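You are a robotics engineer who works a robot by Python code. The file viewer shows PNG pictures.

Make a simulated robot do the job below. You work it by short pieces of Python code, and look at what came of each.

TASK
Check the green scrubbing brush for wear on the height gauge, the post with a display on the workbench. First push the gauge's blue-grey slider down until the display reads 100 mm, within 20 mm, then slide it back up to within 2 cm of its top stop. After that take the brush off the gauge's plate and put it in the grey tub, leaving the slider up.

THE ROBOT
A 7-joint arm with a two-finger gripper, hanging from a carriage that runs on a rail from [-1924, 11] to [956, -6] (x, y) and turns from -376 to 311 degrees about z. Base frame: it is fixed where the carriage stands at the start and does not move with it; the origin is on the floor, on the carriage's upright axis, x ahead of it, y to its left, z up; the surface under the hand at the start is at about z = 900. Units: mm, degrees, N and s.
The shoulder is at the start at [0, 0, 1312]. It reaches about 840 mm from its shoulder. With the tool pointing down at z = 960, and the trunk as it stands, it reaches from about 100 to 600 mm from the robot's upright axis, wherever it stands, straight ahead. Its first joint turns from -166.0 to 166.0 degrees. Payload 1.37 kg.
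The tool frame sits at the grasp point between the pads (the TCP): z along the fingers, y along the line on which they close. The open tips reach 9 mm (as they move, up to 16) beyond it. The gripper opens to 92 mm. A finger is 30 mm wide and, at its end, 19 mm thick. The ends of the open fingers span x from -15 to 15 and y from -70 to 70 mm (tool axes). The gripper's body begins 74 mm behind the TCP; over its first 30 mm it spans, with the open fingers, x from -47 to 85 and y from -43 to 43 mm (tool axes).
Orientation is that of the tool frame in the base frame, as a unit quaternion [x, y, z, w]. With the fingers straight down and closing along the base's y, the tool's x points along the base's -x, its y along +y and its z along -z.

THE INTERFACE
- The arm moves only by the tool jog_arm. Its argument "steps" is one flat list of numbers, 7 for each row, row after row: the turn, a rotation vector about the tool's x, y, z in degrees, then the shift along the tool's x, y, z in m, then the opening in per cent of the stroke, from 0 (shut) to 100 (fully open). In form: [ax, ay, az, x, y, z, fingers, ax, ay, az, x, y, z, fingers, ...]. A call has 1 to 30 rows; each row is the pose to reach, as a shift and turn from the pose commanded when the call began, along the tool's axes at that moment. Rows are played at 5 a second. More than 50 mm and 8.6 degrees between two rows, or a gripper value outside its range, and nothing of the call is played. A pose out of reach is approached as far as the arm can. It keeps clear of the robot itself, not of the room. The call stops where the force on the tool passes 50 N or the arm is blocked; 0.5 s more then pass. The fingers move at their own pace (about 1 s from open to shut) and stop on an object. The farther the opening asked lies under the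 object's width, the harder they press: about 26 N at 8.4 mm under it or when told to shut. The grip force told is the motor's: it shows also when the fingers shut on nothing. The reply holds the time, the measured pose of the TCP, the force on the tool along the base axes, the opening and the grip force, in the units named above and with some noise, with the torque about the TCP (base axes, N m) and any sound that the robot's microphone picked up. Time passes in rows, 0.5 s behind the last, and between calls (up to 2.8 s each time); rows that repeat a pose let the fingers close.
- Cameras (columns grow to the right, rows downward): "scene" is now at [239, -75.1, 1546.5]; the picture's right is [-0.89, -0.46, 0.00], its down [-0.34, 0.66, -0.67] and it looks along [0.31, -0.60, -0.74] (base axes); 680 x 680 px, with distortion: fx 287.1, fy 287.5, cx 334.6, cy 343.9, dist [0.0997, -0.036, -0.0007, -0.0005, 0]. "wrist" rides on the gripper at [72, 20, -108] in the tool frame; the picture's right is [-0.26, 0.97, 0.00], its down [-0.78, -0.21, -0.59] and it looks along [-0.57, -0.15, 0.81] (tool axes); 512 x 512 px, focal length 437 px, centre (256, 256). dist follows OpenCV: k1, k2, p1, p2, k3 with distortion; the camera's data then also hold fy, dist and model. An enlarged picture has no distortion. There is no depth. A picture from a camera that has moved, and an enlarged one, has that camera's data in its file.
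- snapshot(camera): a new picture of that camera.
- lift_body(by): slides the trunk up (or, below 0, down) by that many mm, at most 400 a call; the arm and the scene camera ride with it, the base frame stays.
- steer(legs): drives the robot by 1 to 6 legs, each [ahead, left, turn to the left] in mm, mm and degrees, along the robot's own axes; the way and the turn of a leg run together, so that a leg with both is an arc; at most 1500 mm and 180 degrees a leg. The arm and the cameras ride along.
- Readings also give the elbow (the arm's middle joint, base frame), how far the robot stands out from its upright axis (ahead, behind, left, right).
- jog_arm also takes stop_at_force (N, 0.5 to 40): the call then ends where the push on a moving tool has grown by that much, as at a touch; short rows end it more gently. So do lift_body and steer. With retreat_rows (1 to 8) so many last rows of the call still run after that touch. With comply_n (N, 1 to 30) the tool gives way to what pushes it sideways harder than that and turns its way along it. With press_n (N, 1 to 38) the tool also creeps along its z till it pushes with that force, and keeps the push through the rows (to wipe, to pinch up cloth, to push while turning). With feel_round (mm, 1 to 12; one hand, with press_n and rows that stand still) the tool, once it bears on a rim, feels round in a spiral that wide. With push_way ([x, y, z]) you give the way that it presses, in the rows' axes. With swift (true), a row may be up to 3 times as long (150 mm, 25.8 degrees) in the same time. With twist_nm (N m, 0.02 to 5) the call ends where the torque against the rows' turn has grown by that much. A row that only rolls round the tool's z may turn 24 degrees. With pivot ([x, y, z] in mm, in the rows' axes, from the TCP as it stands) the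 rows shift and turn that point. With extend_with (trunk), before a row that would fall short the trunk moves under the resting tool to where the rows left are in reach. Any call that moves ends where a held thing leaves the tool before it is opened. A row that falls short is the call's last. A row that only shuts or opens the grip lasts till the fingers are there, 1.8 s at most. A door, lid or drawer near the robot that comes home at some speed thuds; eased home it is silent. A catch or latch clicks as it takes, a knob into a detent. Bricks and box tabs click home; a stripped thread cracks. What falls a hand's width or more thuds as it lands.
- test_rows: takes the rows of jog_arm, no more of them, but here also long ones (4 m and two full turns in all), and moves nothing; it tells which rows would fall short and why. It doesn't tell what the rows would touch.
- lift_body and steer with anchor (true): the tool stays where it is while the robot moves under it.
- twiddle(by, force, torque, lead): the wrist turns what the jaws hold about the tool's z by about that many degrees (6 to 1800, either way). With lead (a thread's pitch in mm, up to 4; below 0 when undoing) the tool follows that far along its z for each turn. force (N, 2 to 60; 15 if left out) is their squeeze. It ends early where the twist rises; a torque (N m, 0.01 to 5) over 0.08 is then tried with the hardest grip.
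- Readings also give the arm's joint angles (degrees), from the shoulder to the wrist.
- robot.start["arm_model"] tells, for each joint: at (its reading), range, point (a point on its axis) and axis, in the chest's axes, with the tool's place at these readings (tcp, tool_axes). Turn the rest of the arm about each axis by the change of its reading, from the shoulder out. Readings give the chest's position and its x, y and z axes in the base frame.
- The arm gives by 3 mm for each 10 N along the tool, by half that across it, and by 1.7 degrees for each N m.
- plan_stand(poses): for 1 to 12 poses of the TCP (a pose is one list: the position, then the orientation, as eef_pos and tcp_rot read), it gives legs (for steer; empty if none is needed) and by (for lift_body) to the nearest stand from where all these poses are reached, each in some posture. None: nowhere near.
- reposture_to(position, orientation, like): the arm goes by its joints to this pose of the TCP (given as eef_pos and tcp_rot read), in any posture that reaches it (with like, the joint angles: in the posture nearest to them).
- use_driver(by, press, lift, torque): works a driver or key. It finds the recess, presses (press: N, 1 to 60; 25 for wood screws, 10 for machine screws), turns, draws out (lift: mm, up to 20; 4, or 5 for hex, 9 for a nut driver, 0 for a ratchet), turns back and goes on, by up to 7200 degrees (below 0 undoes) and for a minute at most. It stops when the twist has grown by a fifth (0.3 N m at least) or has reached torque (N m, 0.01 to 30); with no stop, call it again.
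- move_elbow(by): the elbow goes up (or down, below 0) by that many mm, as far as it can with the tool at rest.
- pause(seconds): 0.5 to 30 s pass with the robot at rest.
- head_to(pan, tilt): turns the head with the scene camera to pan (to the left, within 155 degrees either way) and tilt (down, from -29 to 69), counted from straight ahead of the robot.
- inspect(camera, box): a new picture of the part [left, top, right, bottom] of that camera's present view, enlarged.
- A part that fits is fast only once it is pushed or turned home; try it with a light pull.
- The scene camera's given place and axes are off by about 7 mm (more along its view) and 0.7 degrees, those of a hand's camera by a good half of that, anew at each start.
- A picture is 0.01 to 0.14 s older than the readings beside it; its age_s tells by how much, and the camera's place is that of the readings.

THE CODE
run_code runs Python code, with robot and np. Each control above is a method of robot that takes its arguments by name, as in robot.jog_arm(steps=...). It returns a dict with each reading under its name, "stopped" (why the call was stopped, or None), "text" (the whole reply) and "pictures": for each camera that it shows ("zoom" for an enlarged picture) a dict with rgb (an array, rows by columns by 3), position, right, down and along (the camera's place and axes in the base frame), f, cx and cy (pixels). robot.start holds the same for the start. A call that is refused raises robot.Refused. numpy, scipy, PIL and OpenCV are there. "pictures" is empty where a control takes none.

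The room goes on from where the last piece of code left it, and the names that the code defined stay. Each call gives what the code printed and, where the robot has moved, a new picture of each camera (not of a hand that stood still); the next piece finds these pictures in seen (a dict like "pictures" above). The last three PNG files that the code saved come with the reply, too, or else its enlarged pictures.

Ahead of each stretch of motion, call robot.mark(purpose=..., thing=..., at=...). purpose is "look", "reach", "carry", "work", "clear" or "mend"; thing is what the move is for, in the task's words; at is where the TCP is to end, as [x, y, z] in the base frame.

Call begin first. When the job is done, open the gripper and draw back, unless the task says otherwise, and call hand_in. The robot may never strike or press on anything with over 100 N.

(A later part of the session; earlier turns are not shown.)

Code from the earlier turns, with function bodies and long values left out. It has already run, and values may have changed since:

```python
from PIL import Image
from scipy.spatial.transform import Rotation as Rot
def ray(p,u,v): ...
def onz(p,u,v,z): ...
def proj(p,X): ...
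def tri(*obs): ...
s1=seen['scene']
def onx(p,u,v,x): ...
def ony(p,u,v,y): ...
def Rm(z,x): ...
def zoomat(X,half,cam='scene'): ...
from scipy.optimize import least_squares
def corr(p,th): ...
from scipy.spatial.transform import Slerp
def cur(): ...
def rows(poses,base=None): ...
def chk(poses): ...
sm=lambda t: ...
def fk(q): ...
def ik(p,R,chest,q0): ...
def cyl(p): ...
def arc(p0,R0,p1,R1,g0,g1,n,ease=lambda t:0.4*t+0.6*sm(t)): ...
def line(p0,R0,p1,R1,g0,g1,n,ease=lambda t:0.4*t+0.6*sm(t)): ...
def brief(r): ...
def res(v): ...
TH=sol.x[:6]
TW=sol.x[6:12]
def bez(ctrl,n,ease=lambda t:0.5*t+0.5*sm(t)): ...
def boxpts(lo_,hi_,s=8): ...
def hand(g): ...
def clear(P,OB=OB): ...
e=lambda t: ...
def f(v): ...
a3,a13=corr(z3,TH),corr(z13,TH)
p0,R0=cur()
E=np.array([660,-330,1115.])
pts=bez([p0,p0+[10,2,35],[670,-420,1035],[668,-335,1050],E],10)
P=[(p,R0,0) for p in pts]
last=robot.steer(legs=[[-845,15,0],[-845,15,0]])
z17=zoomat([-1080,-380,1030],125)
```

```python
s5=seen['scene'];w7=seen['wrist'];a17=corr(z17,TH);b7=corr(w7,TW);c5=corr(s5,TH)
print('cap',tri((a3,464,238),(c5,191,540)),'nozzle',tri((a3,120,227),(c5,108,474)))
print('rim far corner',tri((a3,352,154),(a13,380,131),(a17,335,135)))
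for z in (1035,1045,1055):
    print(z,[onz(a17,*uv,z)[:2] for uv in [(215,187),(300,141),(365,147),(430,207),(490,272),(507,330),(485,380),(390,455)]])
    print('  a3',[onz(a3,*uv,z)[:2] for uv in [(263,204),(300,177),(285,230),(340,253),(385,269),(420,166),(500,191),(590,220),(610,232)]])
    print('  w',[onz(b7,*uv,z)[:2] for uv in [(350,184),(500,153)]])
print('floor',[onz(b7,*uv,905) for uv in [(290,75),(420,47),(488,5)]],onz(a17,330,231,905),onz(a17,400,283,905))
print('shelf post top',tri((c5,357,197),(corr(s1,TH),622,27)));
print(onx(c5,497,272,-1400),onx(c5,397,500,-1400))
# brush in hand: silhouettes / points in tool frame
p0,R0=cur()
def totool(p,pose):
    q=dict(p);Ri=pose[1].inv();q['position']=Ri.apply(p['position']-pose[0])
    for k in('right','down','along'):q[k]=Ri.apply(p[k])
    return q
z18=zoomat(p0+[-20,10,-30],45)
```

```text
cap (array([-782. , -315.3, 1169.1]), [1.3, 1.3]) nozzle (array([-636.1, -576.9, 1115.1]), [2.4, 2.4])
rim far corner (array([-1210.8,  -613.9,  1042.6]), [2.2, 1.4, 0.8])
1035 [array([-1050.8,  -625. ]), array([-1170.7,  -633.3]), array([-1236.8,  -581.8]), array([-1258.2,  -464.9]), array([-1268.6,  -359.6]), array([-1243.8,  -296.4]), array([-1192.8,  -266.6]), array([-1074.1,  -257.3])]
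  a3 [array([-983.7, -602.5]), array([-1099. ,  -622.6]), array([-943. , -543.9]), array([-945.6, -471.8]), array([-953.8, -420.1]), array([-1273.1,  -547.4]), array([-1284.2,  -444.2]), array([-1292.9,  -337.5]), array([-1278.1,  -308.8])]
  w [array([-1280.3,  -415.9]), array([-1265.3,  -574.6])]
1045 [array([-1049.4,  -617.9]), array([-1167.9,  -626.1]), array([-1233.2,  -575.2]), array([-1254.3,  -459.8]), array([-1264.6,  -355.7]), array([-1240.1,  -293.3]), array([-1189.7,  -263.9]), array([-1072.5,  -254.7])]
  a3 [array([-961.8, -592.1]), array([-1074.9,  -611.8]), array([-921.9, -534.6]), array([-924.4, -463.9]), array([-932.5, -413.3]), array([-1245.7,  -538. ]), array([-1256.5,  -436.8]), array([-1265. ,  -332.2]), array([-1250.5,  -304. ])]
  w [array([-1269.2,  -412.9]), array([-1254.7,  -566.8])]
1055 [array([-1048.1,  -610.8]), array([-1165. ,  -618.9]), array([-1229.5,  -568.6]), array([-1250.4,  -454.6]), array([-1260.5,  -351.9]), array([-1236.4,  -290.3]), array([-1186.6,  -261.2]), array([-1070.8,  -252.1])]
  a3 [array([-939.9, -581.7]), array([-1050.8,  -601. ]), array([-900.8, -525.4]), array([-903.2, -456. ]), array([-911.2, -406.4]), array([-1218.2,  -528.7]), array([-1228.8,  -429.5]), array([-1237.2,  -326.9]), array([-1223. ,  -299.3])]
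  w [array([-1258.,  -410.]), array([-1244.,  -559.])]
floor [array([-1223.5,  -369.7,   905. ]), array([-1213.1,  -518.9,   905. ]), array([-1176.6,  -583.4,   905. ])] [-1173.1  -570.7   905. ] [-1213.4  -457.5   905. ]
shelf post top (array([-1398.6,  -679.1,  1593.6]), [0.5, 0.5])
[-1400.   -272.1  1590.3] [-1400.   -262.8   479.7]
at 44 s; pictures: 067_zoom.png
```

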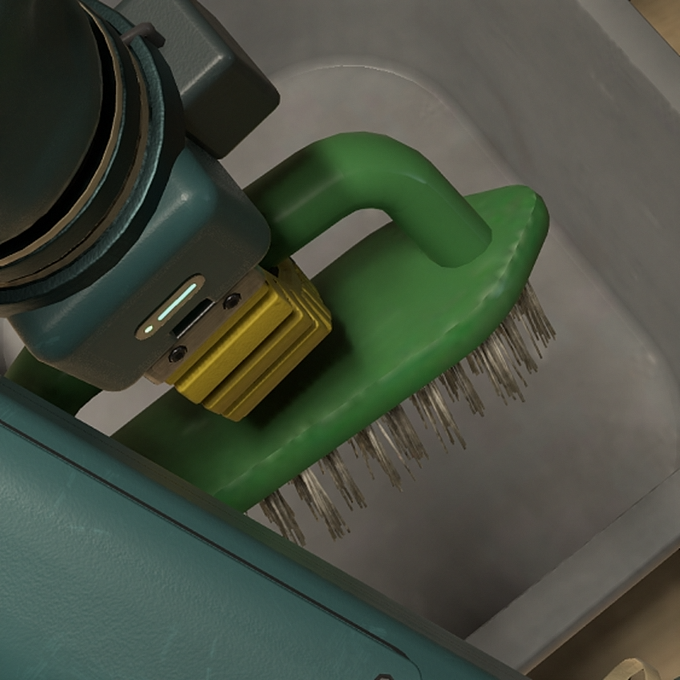

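```python
a18=corr(z18,TH)
# brush frame: origin handle middle, x along handle, z up
def f(v):
    A=p0+v[:3];Rr=Rot.from_euler('ZYX',v[3:6],degrees=True);u=Rr.apply([1,0,0]);out=[]
    for s,ax,k in [((a18,250,184),2,1),((a18,310,146),2,1),((a18,290,252),2,-1),((a18,340,219),2,-1),((b7,170,245),1,1),((b7,220,338),1,1),((b7,292,190),1,-1),((b7,314,320),1,-1)]:
        o,d=ray(*s);n=np.cross(d,u);n/=np.linalg.norm(n);n*=np.sign(n[ax])*k;m=Rr.inv().apply(n)
        out.append((o-A)@n-np.hypot(14*m[1],8*m[2]))
    for X,s in [([-58.5,0,-40.5],(a18,462,238)),([-86,0,-44],(a18,543,200))]:
        o,d=ray(*s);w=A+Rr.apply(X)-o;out+=list(w-d*(w@d))
    out+=[v[0]/5,v[4]/3]
    return out
q=least_squares(f,[0,0,8,8,0,25]);print(q.x,q.fun)
Rbr=Rot.from_euler('ZYX',q.x[3:],degrees=True)
print('+x leg base in wrist',proj(b7,p0+q.x[:3]+Rbr.apply([58.5,0,-40.5])),'base edge',[proj(b7,p0+q.x[:3]+Rbr.apply([x,31,-45])) for x in (40,10,-20)])
```

```text
[-0.7  0.1 20.2  4.   1.1 30.9] [ 0.1  0.1 -0.  -0.1 -0.6  0.2 -0.6 -0.3  0.6  0.5 -0.4 -0.6 -0.4  0.3
 -0.1  0.4]
+x leg base in wrist [106.6  51.2] base edge [array([ 19.6, 180.3]), array([ 83.2, 253. ]), array([126.3, 302.2])]
at 44 s; pictures: none, as the robot has not moved
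```

```python
Hb=R0.inv().apply(q.x[:3]); Rhb=R0.inv()*Rbr
Rbt=Rot.from_euler('ZYX',[35,0,12],degrees=True); Rt=Rbt*Rhb.inv()
brp=np.vstack([boxpts([-86,-32,-52],[80,32,-40]),boxpts([-75,-27,-78],[72,27,-52])])
Hc=np.array([-1105,-450,904-Rbt.apply(brp)[:,2].min()]); T=Hc-Rt.apply(Hb); TP=T+[0,0,28]
print(T,Rt.apply([0,0,1]),np.degrees((R0.inv()*Rt).magnitude()))
n=12;pts=bez([p0,[-1080,-410,1270],[T[0],T[1],1150],TP],n);S=Slerp([0,1],Rot.concatenate([R0,Rt]))
P=[(pts[i],S(min(1,e(min(1,(i+1)/9)))),0) for i in range(n)];print(chk(P))
Rtub=Rot.from_euler('z',5,degrees=True)
def tubclr(X):
    Y=Rtub.inv().apply(X-[-1092,-440,0]);m=Y[:,2]<1055
    if not m.any(): return None
    Y=Y[m];s=np.clip((Y[:,2]-904)/140,0,1)*22;d=np.c_[abs(Y[:,0])-(122+s-60),abs(Y[:,1])-(143+s-60)]
    return int((60-np.linalg.norm(np.maximum(d,0),axis=1)-np.minimum(d.max(1),0)).min())
q0=np.array(last['joint angles']);ch=np.array(last['chest position'])
for p,R,g in P+[(T,Rt,80)]:
    qq,er=ik(p,R,ch,q0);q0=qq
    print(p,tubclr(R.apply(hand(g))+p),tubclr(p+R.apply(Hb)+(R*Rhb).apply(brp)),qq,round(er,1),fk(qq)[2][5]+ch)
print(robot.test_rows(steps=rows(P+[(T-[0,0,15],Rt,0)]))['text'])
```

```text
[-1100.3  -454.8   966.9] [-0.1 -0.5 -0.9] 36.33181299826867
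(12, array([37.8,  4.8]))
[-1029.5  -330.9  1284.3] None None [  56.7  -35.    90.8   51.4  -20.  -112.   106.1] 0.0 [-957.9 -311.  1494.6]
[-1041.9  -350.9  1275.6] None None [  59.9  -34.2   89.4   50.8  -20.2 -106.9  101. ] 0.0 [-974.6 -320.4 1486. ]
[-1055.4  -373.1  1260.2] None None [  63.4  -33.2   87.1   49.9  -19.8 -100.3   95.7] 0.0 [-993.6 -330.7 1470.2]
[-1068.   -394.7  1237.2] None None [ 66.9 -31.9  83.9  48.5 -18.8 -92.5  90.7] 0.0 [-1013.3  -339.8  1446.3]
[-1078.6  -413.4  1207.7] None None [ 70.1 -30.5  80.   46.8 -17.5 -83.8  86. ] 0.0 [-1031.9  -346.3  1415.2]
[-1086.8  -428.2  1173.9] None None [ 72.7 -28.6  75.4  44.6 -16.1 -74.7  81.7] 0.0 [-1048.6  -349.9  1379.2]
[-1092.5  -439.1  1138.2] None None [ 75.  -26.2  70.2  41.9 -14.7 -65.8  77.8] 0.0 [-1062.8  -351.1  1340.9]
[-1096.3  -446.5  1102.6] None 48 [ 76.7 -23.1  64.7  38.8 -13.3 -57.3  74.4] 0.0 [-1074.5  -350.6  1302.7]
[-1098.5  -451.1  1068.9] 108 36 [ 78.  -19.2  58.8  35.3 -12.3 -49.7  71.8] 0.0 [-1083.1  -349.4  1266.8]
[-1099.7  -453.6  1038.8] 103 30 [ 78.3 -13.9  52.5  31.1 -13.2 -44.5  73. ] 0.0 [-1084.3  -351.9  1236.7]
[-1100.2  -454.6  1013.7] 59 26 [ 78.5  -8.9  46.4  27.6 -14.3 -40.   74.4] 0.0 [-1084.7  -352.9  1211.6]
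[-1100.3  -454.8   994.9] 40 22 [ 78.5  -4.8  41.3  24.9 -15.5 -36.3  75.9] 0.0 [-1084.8  -353.2  1192.8]
[-1100.3  -454.8   966.9] 37 18 [ 78.7   2.8  31.6  20.7 -18.1 -30.4  78.9] 0.0 [-1084.8  -353.2  1164.8]
every row is in reach
at 44 s; pictures: scene, wrist
```

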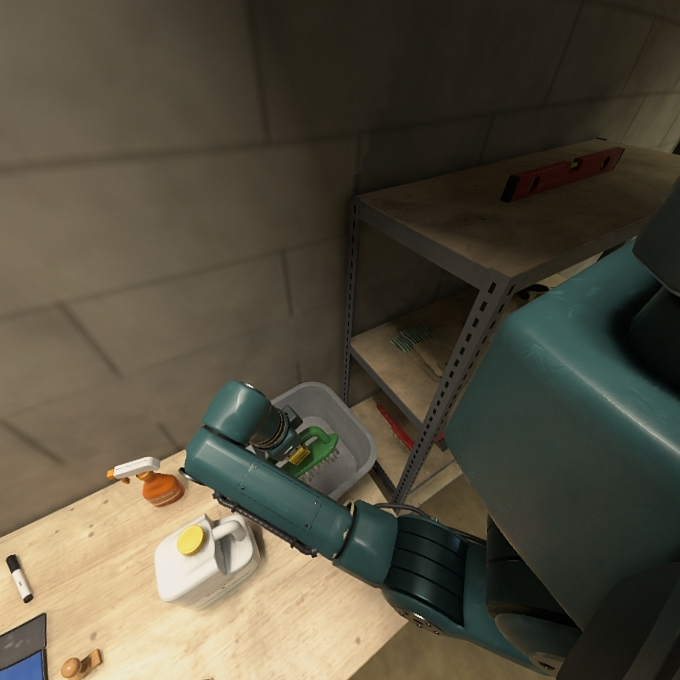

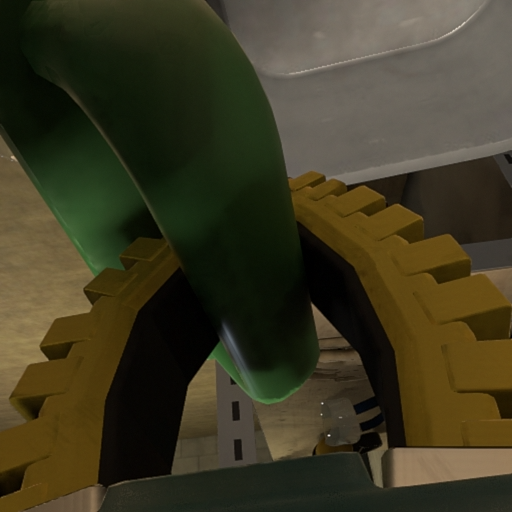

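```python
T=T+[6,0,0];TP=T+[0,0,25]
pts=bez([p0,[-1075,-410,1270],[T[0],T[1],1150],TP],n)
P=[(pts[i],S(min(1,e(min(1,(i+1)/9)))),0) for i in range(n)]
robot.mark(purpose='carry',thing='green scrubbing brush',at=T.tolist())
last=robot.jog_arm(steps=rows(P)); print(last['text'])
z19=zoomat([-1092,-440,980],80)
```

```text
time: 46.5
eef_pos: [-1092.3, -455.3, 991.1]
tcp_rot: [0.923, 0.303, -0.107, 0.212]
force: [0.0, 0.5, -1.9]
wrist_torque: [-0.04, -0.03, -0.03]
grip_width: 0.1
gripper_force: 20.5
joint angles: [80.9, -2.8, 38.3, 25.3, -16.4, -36.0, 77.4]
elbow: [-1074.8, -102.0, 1346.0]
joints allow a turn about the tool's z of: [90.0, -250.0]
trunk travel left (down, up): [-648.0, 12.0]
robot x, y, heading: [-1094.9, 8.0, 3.5]
stands out: [289.0, 94.0, 94.0, 487.0]
chest position: [-1098.6, 5.8, 1608.9]
chest axes: [[0.9983, 0.058, 0.0], [-0.058, 0.9983, 0.0001], [0.0, -0.0001, 1.0]]
head pan, tilt: [-124.9, 45.0]
at 46 s; pictures: scene, wrist, 072_zoom.png
```

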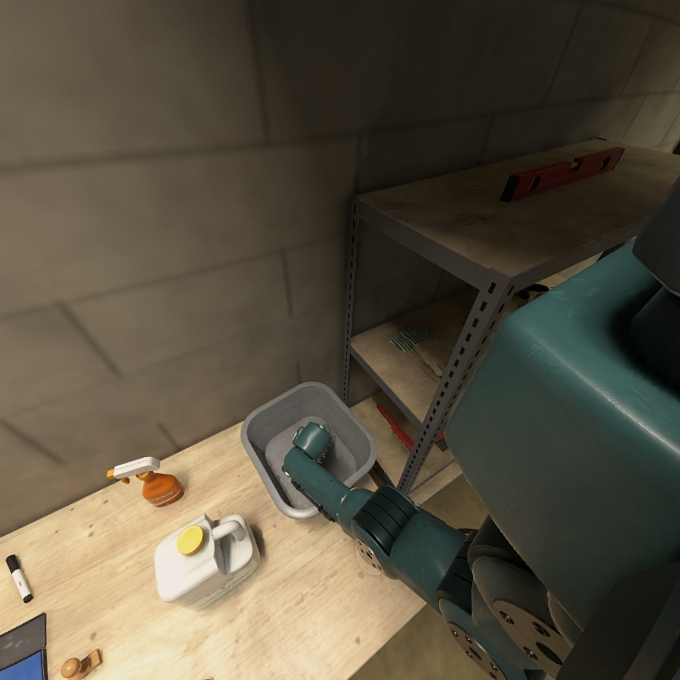

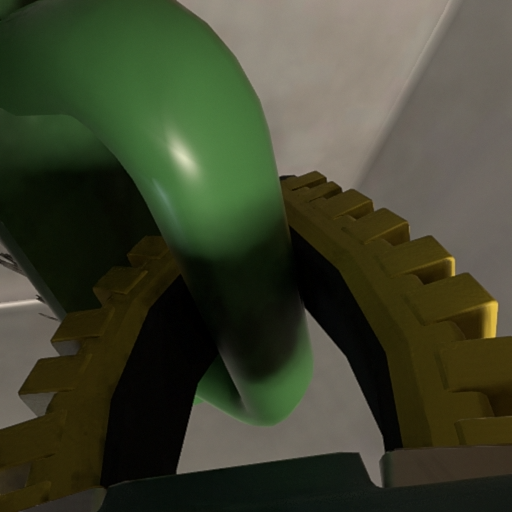

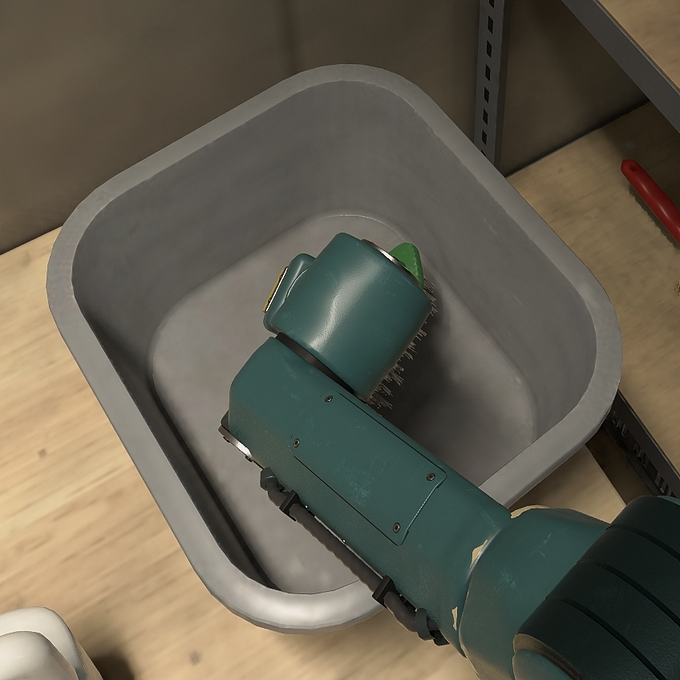

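```python
w8=seen['wrist'];b8=corr(w8,TW);a19=corr(z19,TH);p0,R0=cur()
z20=zoomat(p0+[-20,0,-30],36)
im=np.clip(255*(w8['rgb']/255.)**0.55,0,255).astype(np.uint8);Image.fromarray(im).resize((1024,1024),Image.LANCZOS).save('w8.png')
print([onz(a19,*uv,1044)[:2] for uv in [(100,185),(300,72),(430,100),(605,290),(600,432),(380,610),(205,585),(52,315)]])
```

```text
[array([-990.8, -611.4]), array([-1167.7,  -627.7]), array([-1243.8,  -548.4]), array([-1264.1,  -343.6]), array([-1201.1,  -265.6]), array([-1027.9,  -250.1]), array([-945.6, -316.5]), array([-925.2, -529.6])]
at 46 s; pictures: w8.png
```

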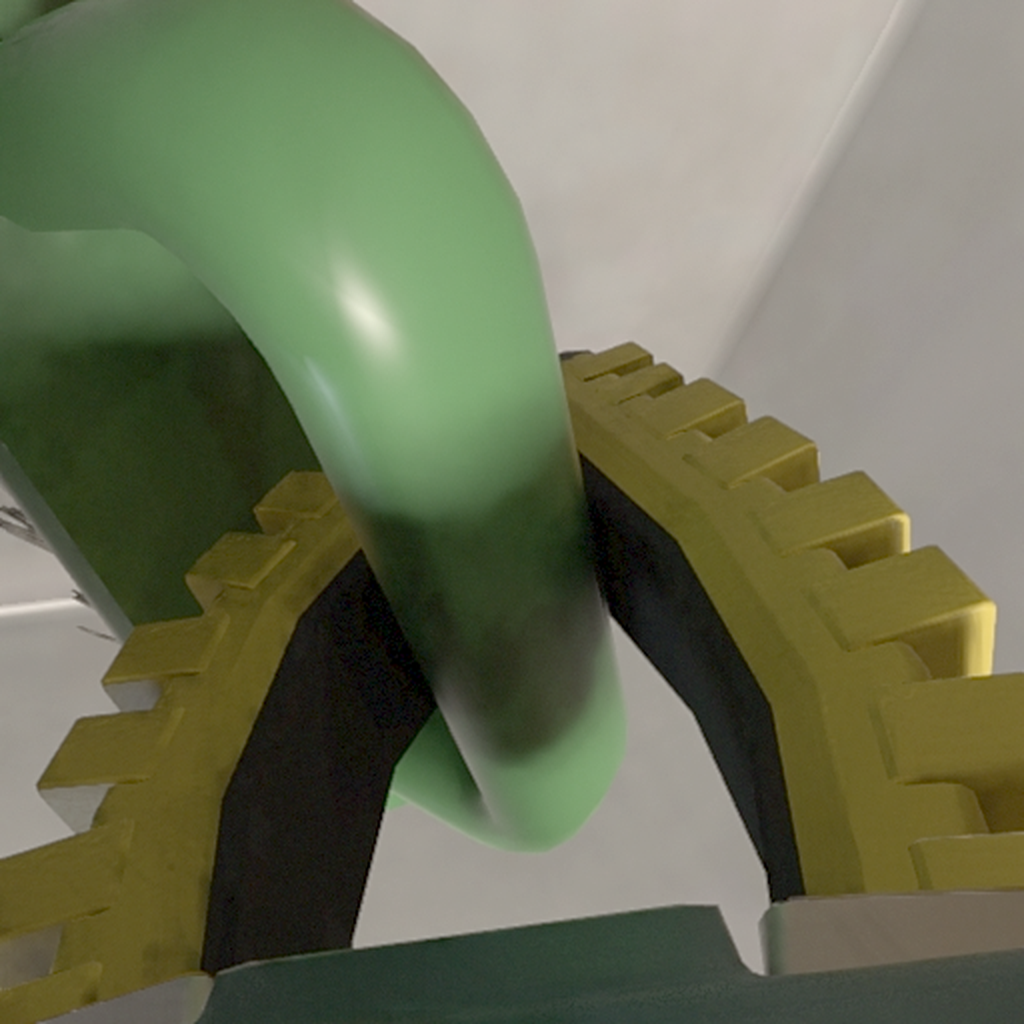

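```python
def f(v):
    A=p0+v[:3];Rr=Rot.from_euler('ZYX',v[3:6],degrees=True);u=Rr.apply([1,0,0]);out=[]
    for s,ax,k in [((b8,180,272),1,1),((b8,218,350),1,1),((b8,290,226),1,-1),((b8,305,310),1,-1)]:
        o,d=ray(*s);n=np.cross(d,u);n/=np.linalg.norm(n);n*=np.sign(n[ax])*k;m=Rr.inv().apply(n)
        out.append((o-A)@n-np.hypot(14*m[1],9*m[2]))
    for s in [(b8,2,238),(b8,58,318)]:
        o,d=ray(*s);n=np.cross(d,u);n/=np.linalg.norm(n);out.append((o-A-Rr.apply([0,30,-48]))@n)
    for X,s,wt in [([58.5,0,-40.5],(b8,5,65),0.5),([-86,0,-44],(a19,408,246),0.5)]:
        o,d=ray(*s);w=A+Rr.apply(X)-o;out+=list(wt*(w-d*(w@d)))
    out+=[(v[:3]@u)/3]
    return out
q2=least_squares(f,[-5,5,18,35,0,35]);print(q2.x,q2.fun)
Rn=Rot.from_euler('ZYX',q2.x[3:],degrees=True);X=p0+q2.x[:3]+Rn.apply(brp);print(X.min(0),X.max(0))
Image.fromarray(z20['rgb']).save('z20.png')
```

```text
[-1.1  9.8 21.7 33.8  5.7 30. ] [-0.1  0.5  0.6  0.3  2.5 -1.1  1.6 -2.9 -0.5 -0.1 -0.3  0.2  0.8]
[-1196.8  -502.3   925. ] [-1027.2  -356.8  1002.8]
at 46 s; pictures: z20.png
```

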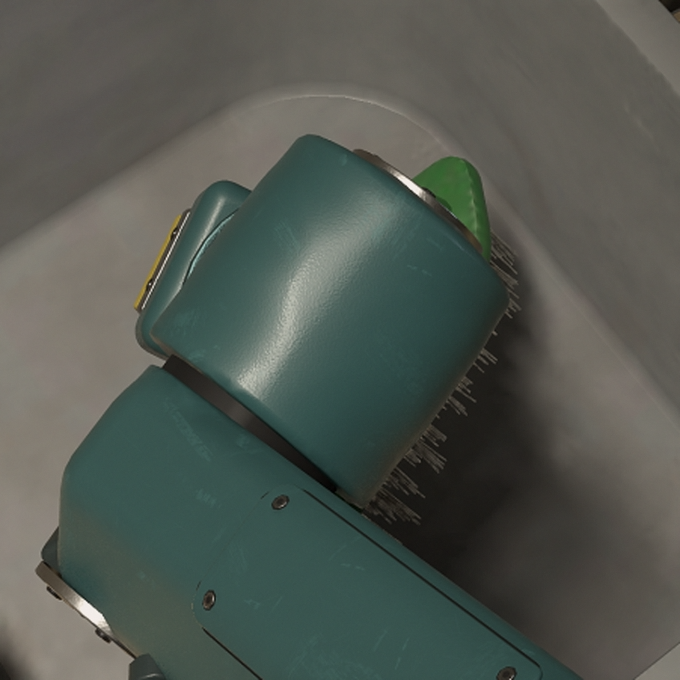

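```python
yb=np.array([-np.sin(np.radians(34)),np.cos(np.radians(34)),0])
off=[(4,2),(9,4),(14,7),(18,10),(21,13),(22,16)]+[(22,18.5+2.5*i) for i in range(9)]
P=[(p0-a*yb-[0,0,b],R0,0) for a,b in off]
t=robot.test_rows(steps=rows(P))['text'];print(t)
if 'every row' in t:
    robot.mark(purpose='carry',thing='green scrubbing brush',at=(p0-22*yb-[0,0,23]).tolist())
    last=robot.jog_arm(steps=rows(P),stop_at_force=3); print(last['text'])
    z21=zoomat([-1092,-440,980],50)
```

```text
every row is in reach
time: 49.7
eef_pos: [-1081.5, -473.6, 956.2]
tcp_rot: [0.923, 0.303, -0.107, 0.211]
force: [-0.4, -0.7, -0.8]
wrist_torque: [-0.02, -0.04, 0.03]
grip_width: 0.1
gripper_force: 17.2
joint angles: [80.2, 17.4, 16.1, 16.2, -23.2, -25.8, 85.6]
elbow: [-1061.5, -150.3, 1351.7]
joints allow a turn about the tool's z of: [90.0, -260.0]
trunk travel left (down, up): [-648.0, 12.0]
robot x, y, heading: [-1094.9, 8.0, 3.5]
stands out: [289.0, 94.0, 94.0, 506.0]
chest position: [-1098.6, 5.7, 1608.9]
chest axes: [[0.9983, 0.058, 0.0], [-0.058, 0.9983, 0.0], [0.0, 0.0, 1.0]]
head pan, tilt: [-124.9, 45.0]
stopped in row 15: the held thing left the tool; the commanded pose is now the measured one
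at 50 s; pictures: scene, wrist, 079_zoom.png
```

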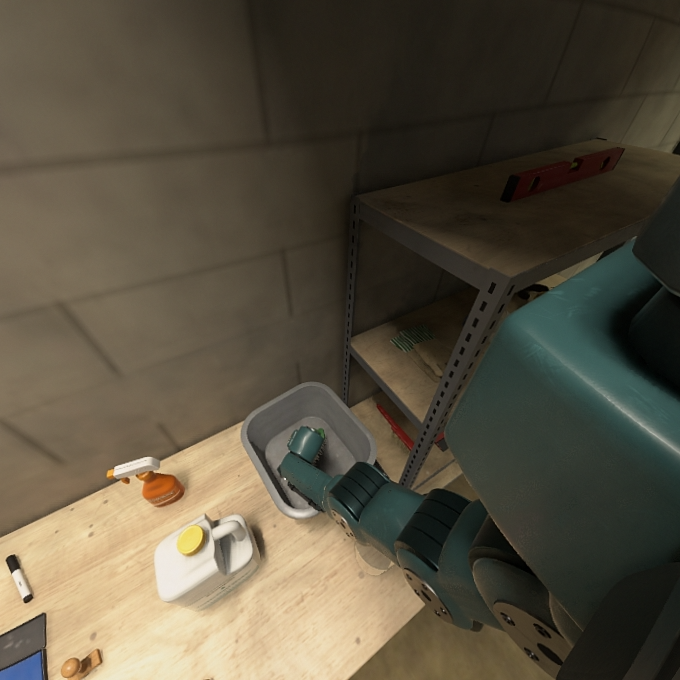

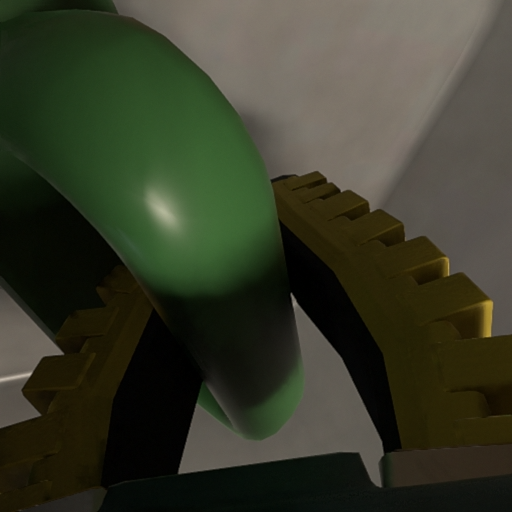

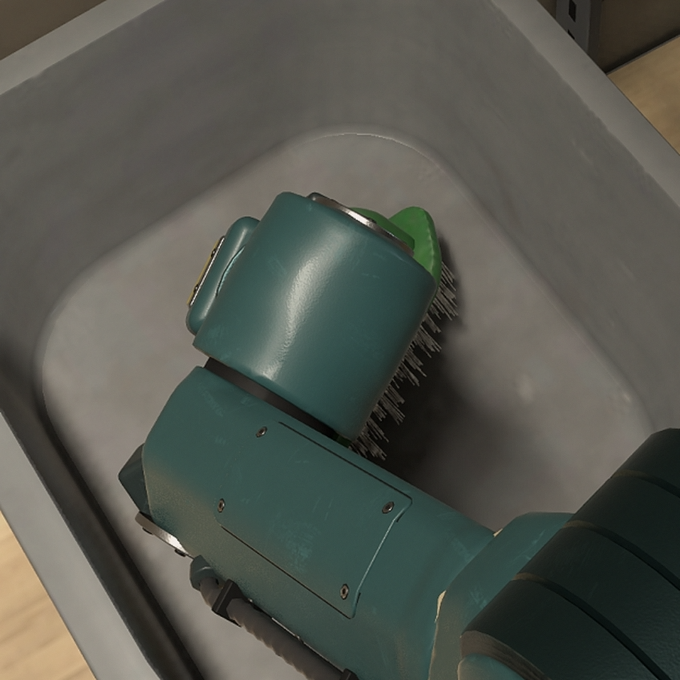

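```python
p0,R0=cur()
P=[(p0+a*yb+[0,0,b],R0,g) for a,b,g in [(7,3,16),(17,8,32),(28,15,48),(38,23,62),(44,32,72)]]
for p,R,g in P: print(tubclr(R.apply(hand(g))+p))
END=np.array([-1095,-385,1150.])
robot.mark(purpose='clear',thing='green scrubbing brush',at=END.tolist())
last=robot.jog_arm(steps=rows(P)); print(last['text'])
z22=zoomat([-1092,-440,980],70)
```

```text
22
28
34
31
29
time: 51.1
eef_pos: [-1105.7, -438.0, 987.5]
tcp_rot: [0.923, 0.303, -0.107, 0.213]
force: [-0.3, -0.1, -0.2]
wrist_torque: [0.0, 0.03, 0.02]
grip_width: 66.8
gripper_force: 1.7
joint angles: [82.3, -7.8, 40.6, 28.4, -15.1, -36.1, 75.0]
elbow: [-1080.7, -82.7, 1344.2]
joints allow a turn about the tool's z of: [100.0, -250.0]
trunk travel left (down, up): [-648.0, 12.0]
robot x, y, heading: [-1094.9, 8.0, 3.5]
stands out: [289.0, 94.0, 94.0, 495.0]
chest position: [-1098.6, 5.7, 1608.9]
chest axes: [[0.9983, 0.058, 0.0], [-0.058, 0.9983, 0.0], [0.0, 0.0, 1.0]]
head pan, tilt: [-124.9, 45.0]
at 51 s; pictures: scene, wrist, 083_zoom.png
```

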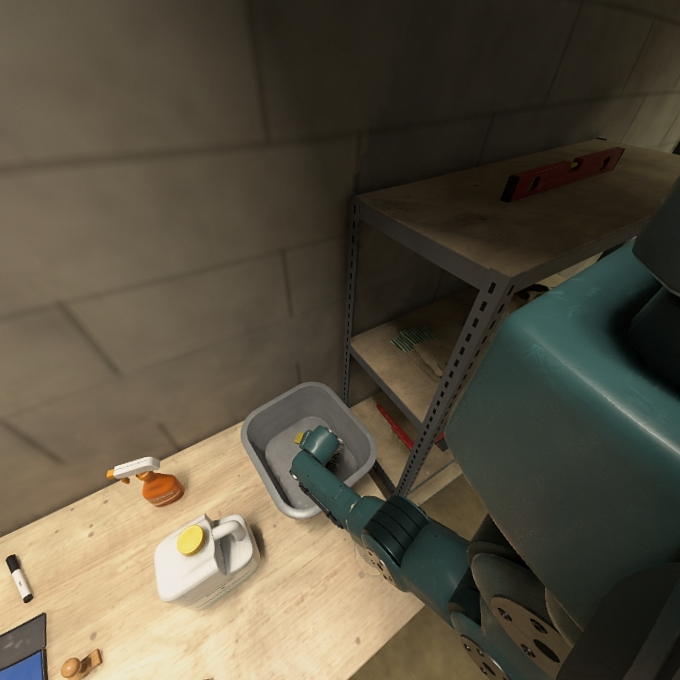

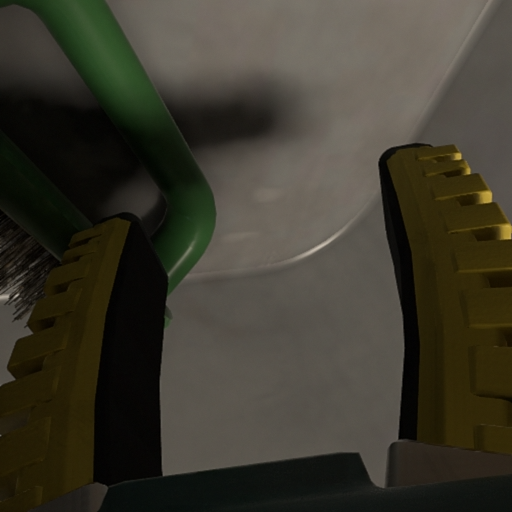

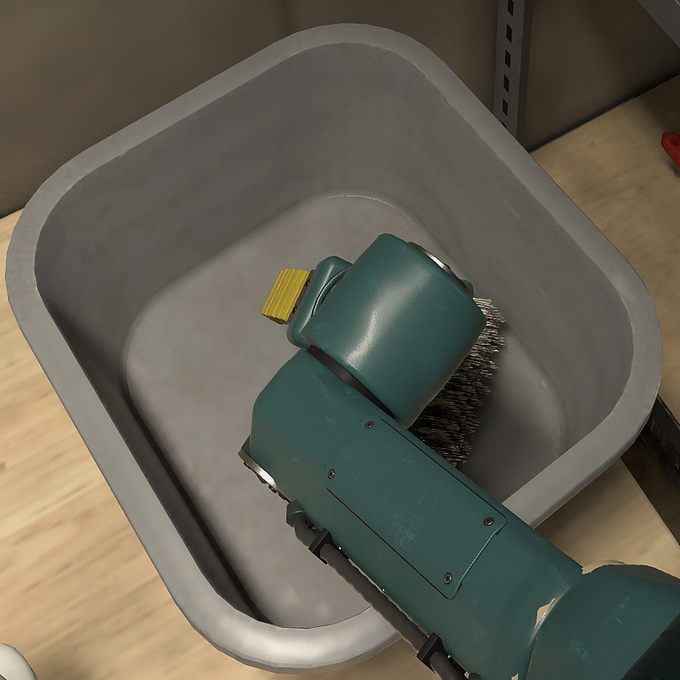

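```python
p0,R0=cur(); END=np.array([-1175,-395,1190.])
P=[(p,R0,72) for p in bez([p0,p0+[3,10,70],[-1115,-410,1150],END],8)]
print(chk(P),[tubclr(R.apply(hand(g))+p) for p,R,g in P])
t=robot.test_rows(steps=rows(P))['text'];print(t)
if 'every row' in t:
    robot.mark(purpose='clear',thing='green scrubbing brush',at=END.tolist())
    last=robot.jog_arm(steps=rows(P)); brief(last)
    z23=zoomat([-1092,-440,980],80)
```

```text
(8, array([35.,  0.])) [34, 44, 80, None, None, None, None, None]
every row is in reach
{'time': 53.1, 'eef_pos': [-1176.5, -392.6, 1186.8], 'tcp_rot': [0.923, 0.303, -0.107, 0.213], 'force': [-0.2, -0.4, 0.3], 'wrist_torque': [-0.02, -0.03, 0.01], 'grip_width': 66.8, 'gripper_force': 1.9, 'stopped': None}
at 53 s; pictures: scene, wrist, 088_zoom.png
```

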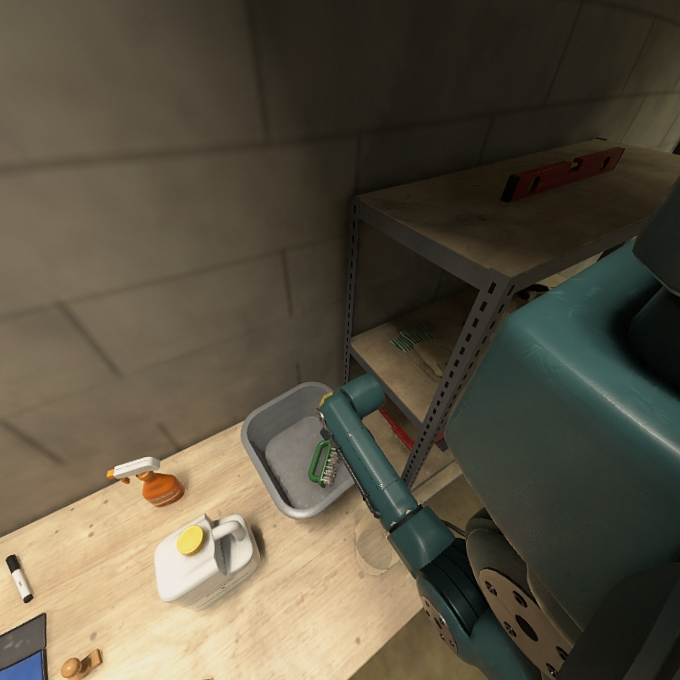

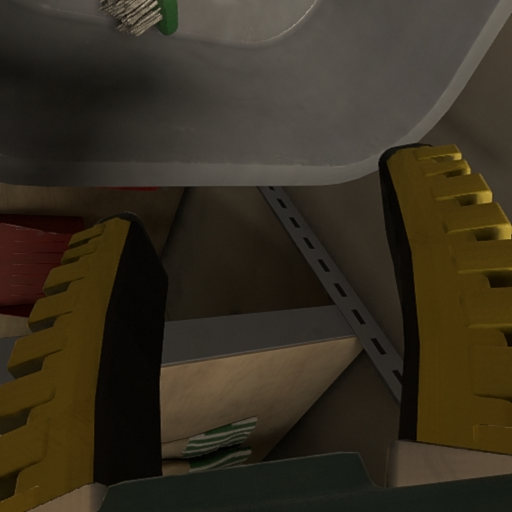

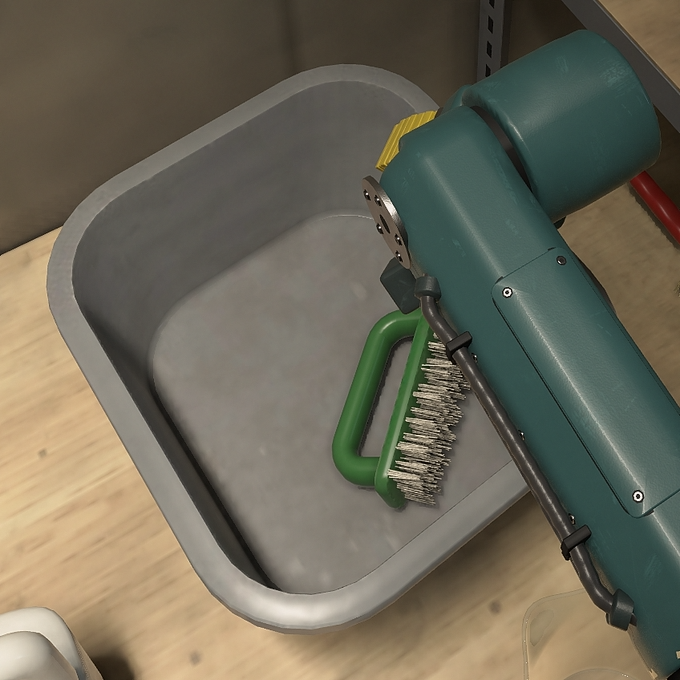

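```python
robot.mark(purpose='look',thing="gauge's blue-grey slider",at=last['eef_pos'])
last=robot.head_to(pan=-50,tilt=35)
z24=zoomat([575,-500,1130],45)
a=corr(z24,TH)
print('expected knob at 190:',proj(a,[574,-474,1180]),'at 150:',proj(a,[574,-474,1140]),'display',proj(a,[574,-534,1250]))
```

```text
expected knob at 190: [263.4 292.3] at 150: [280.9 345.9] display [323.8 165.1]
at 55 s; pictures: scene, wrist, 092_zoom.png
```

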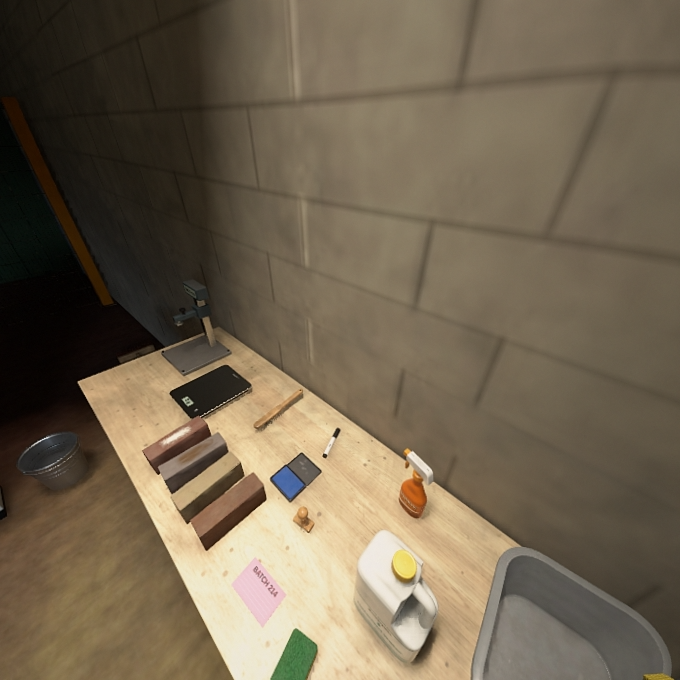

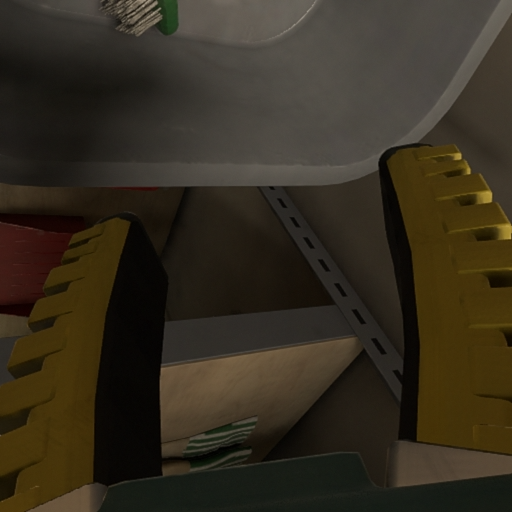

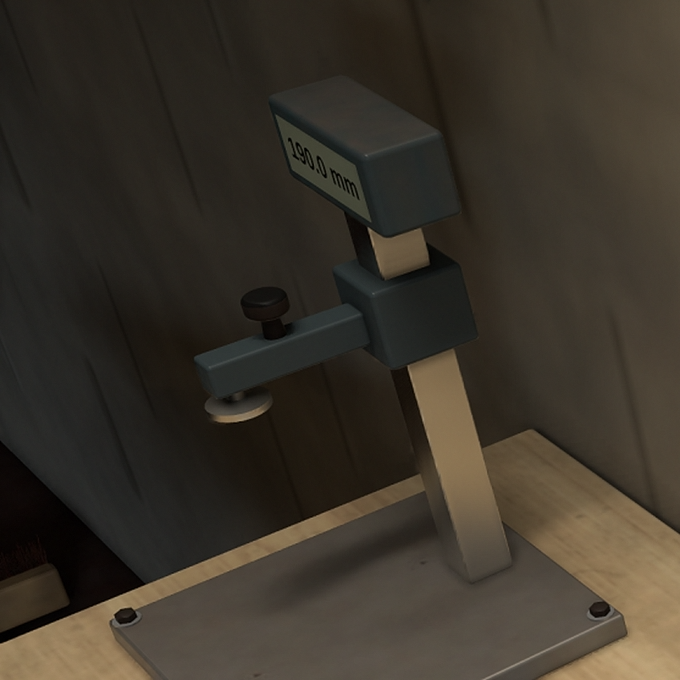

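Request:
hand_in()

```text
Handed in.
```

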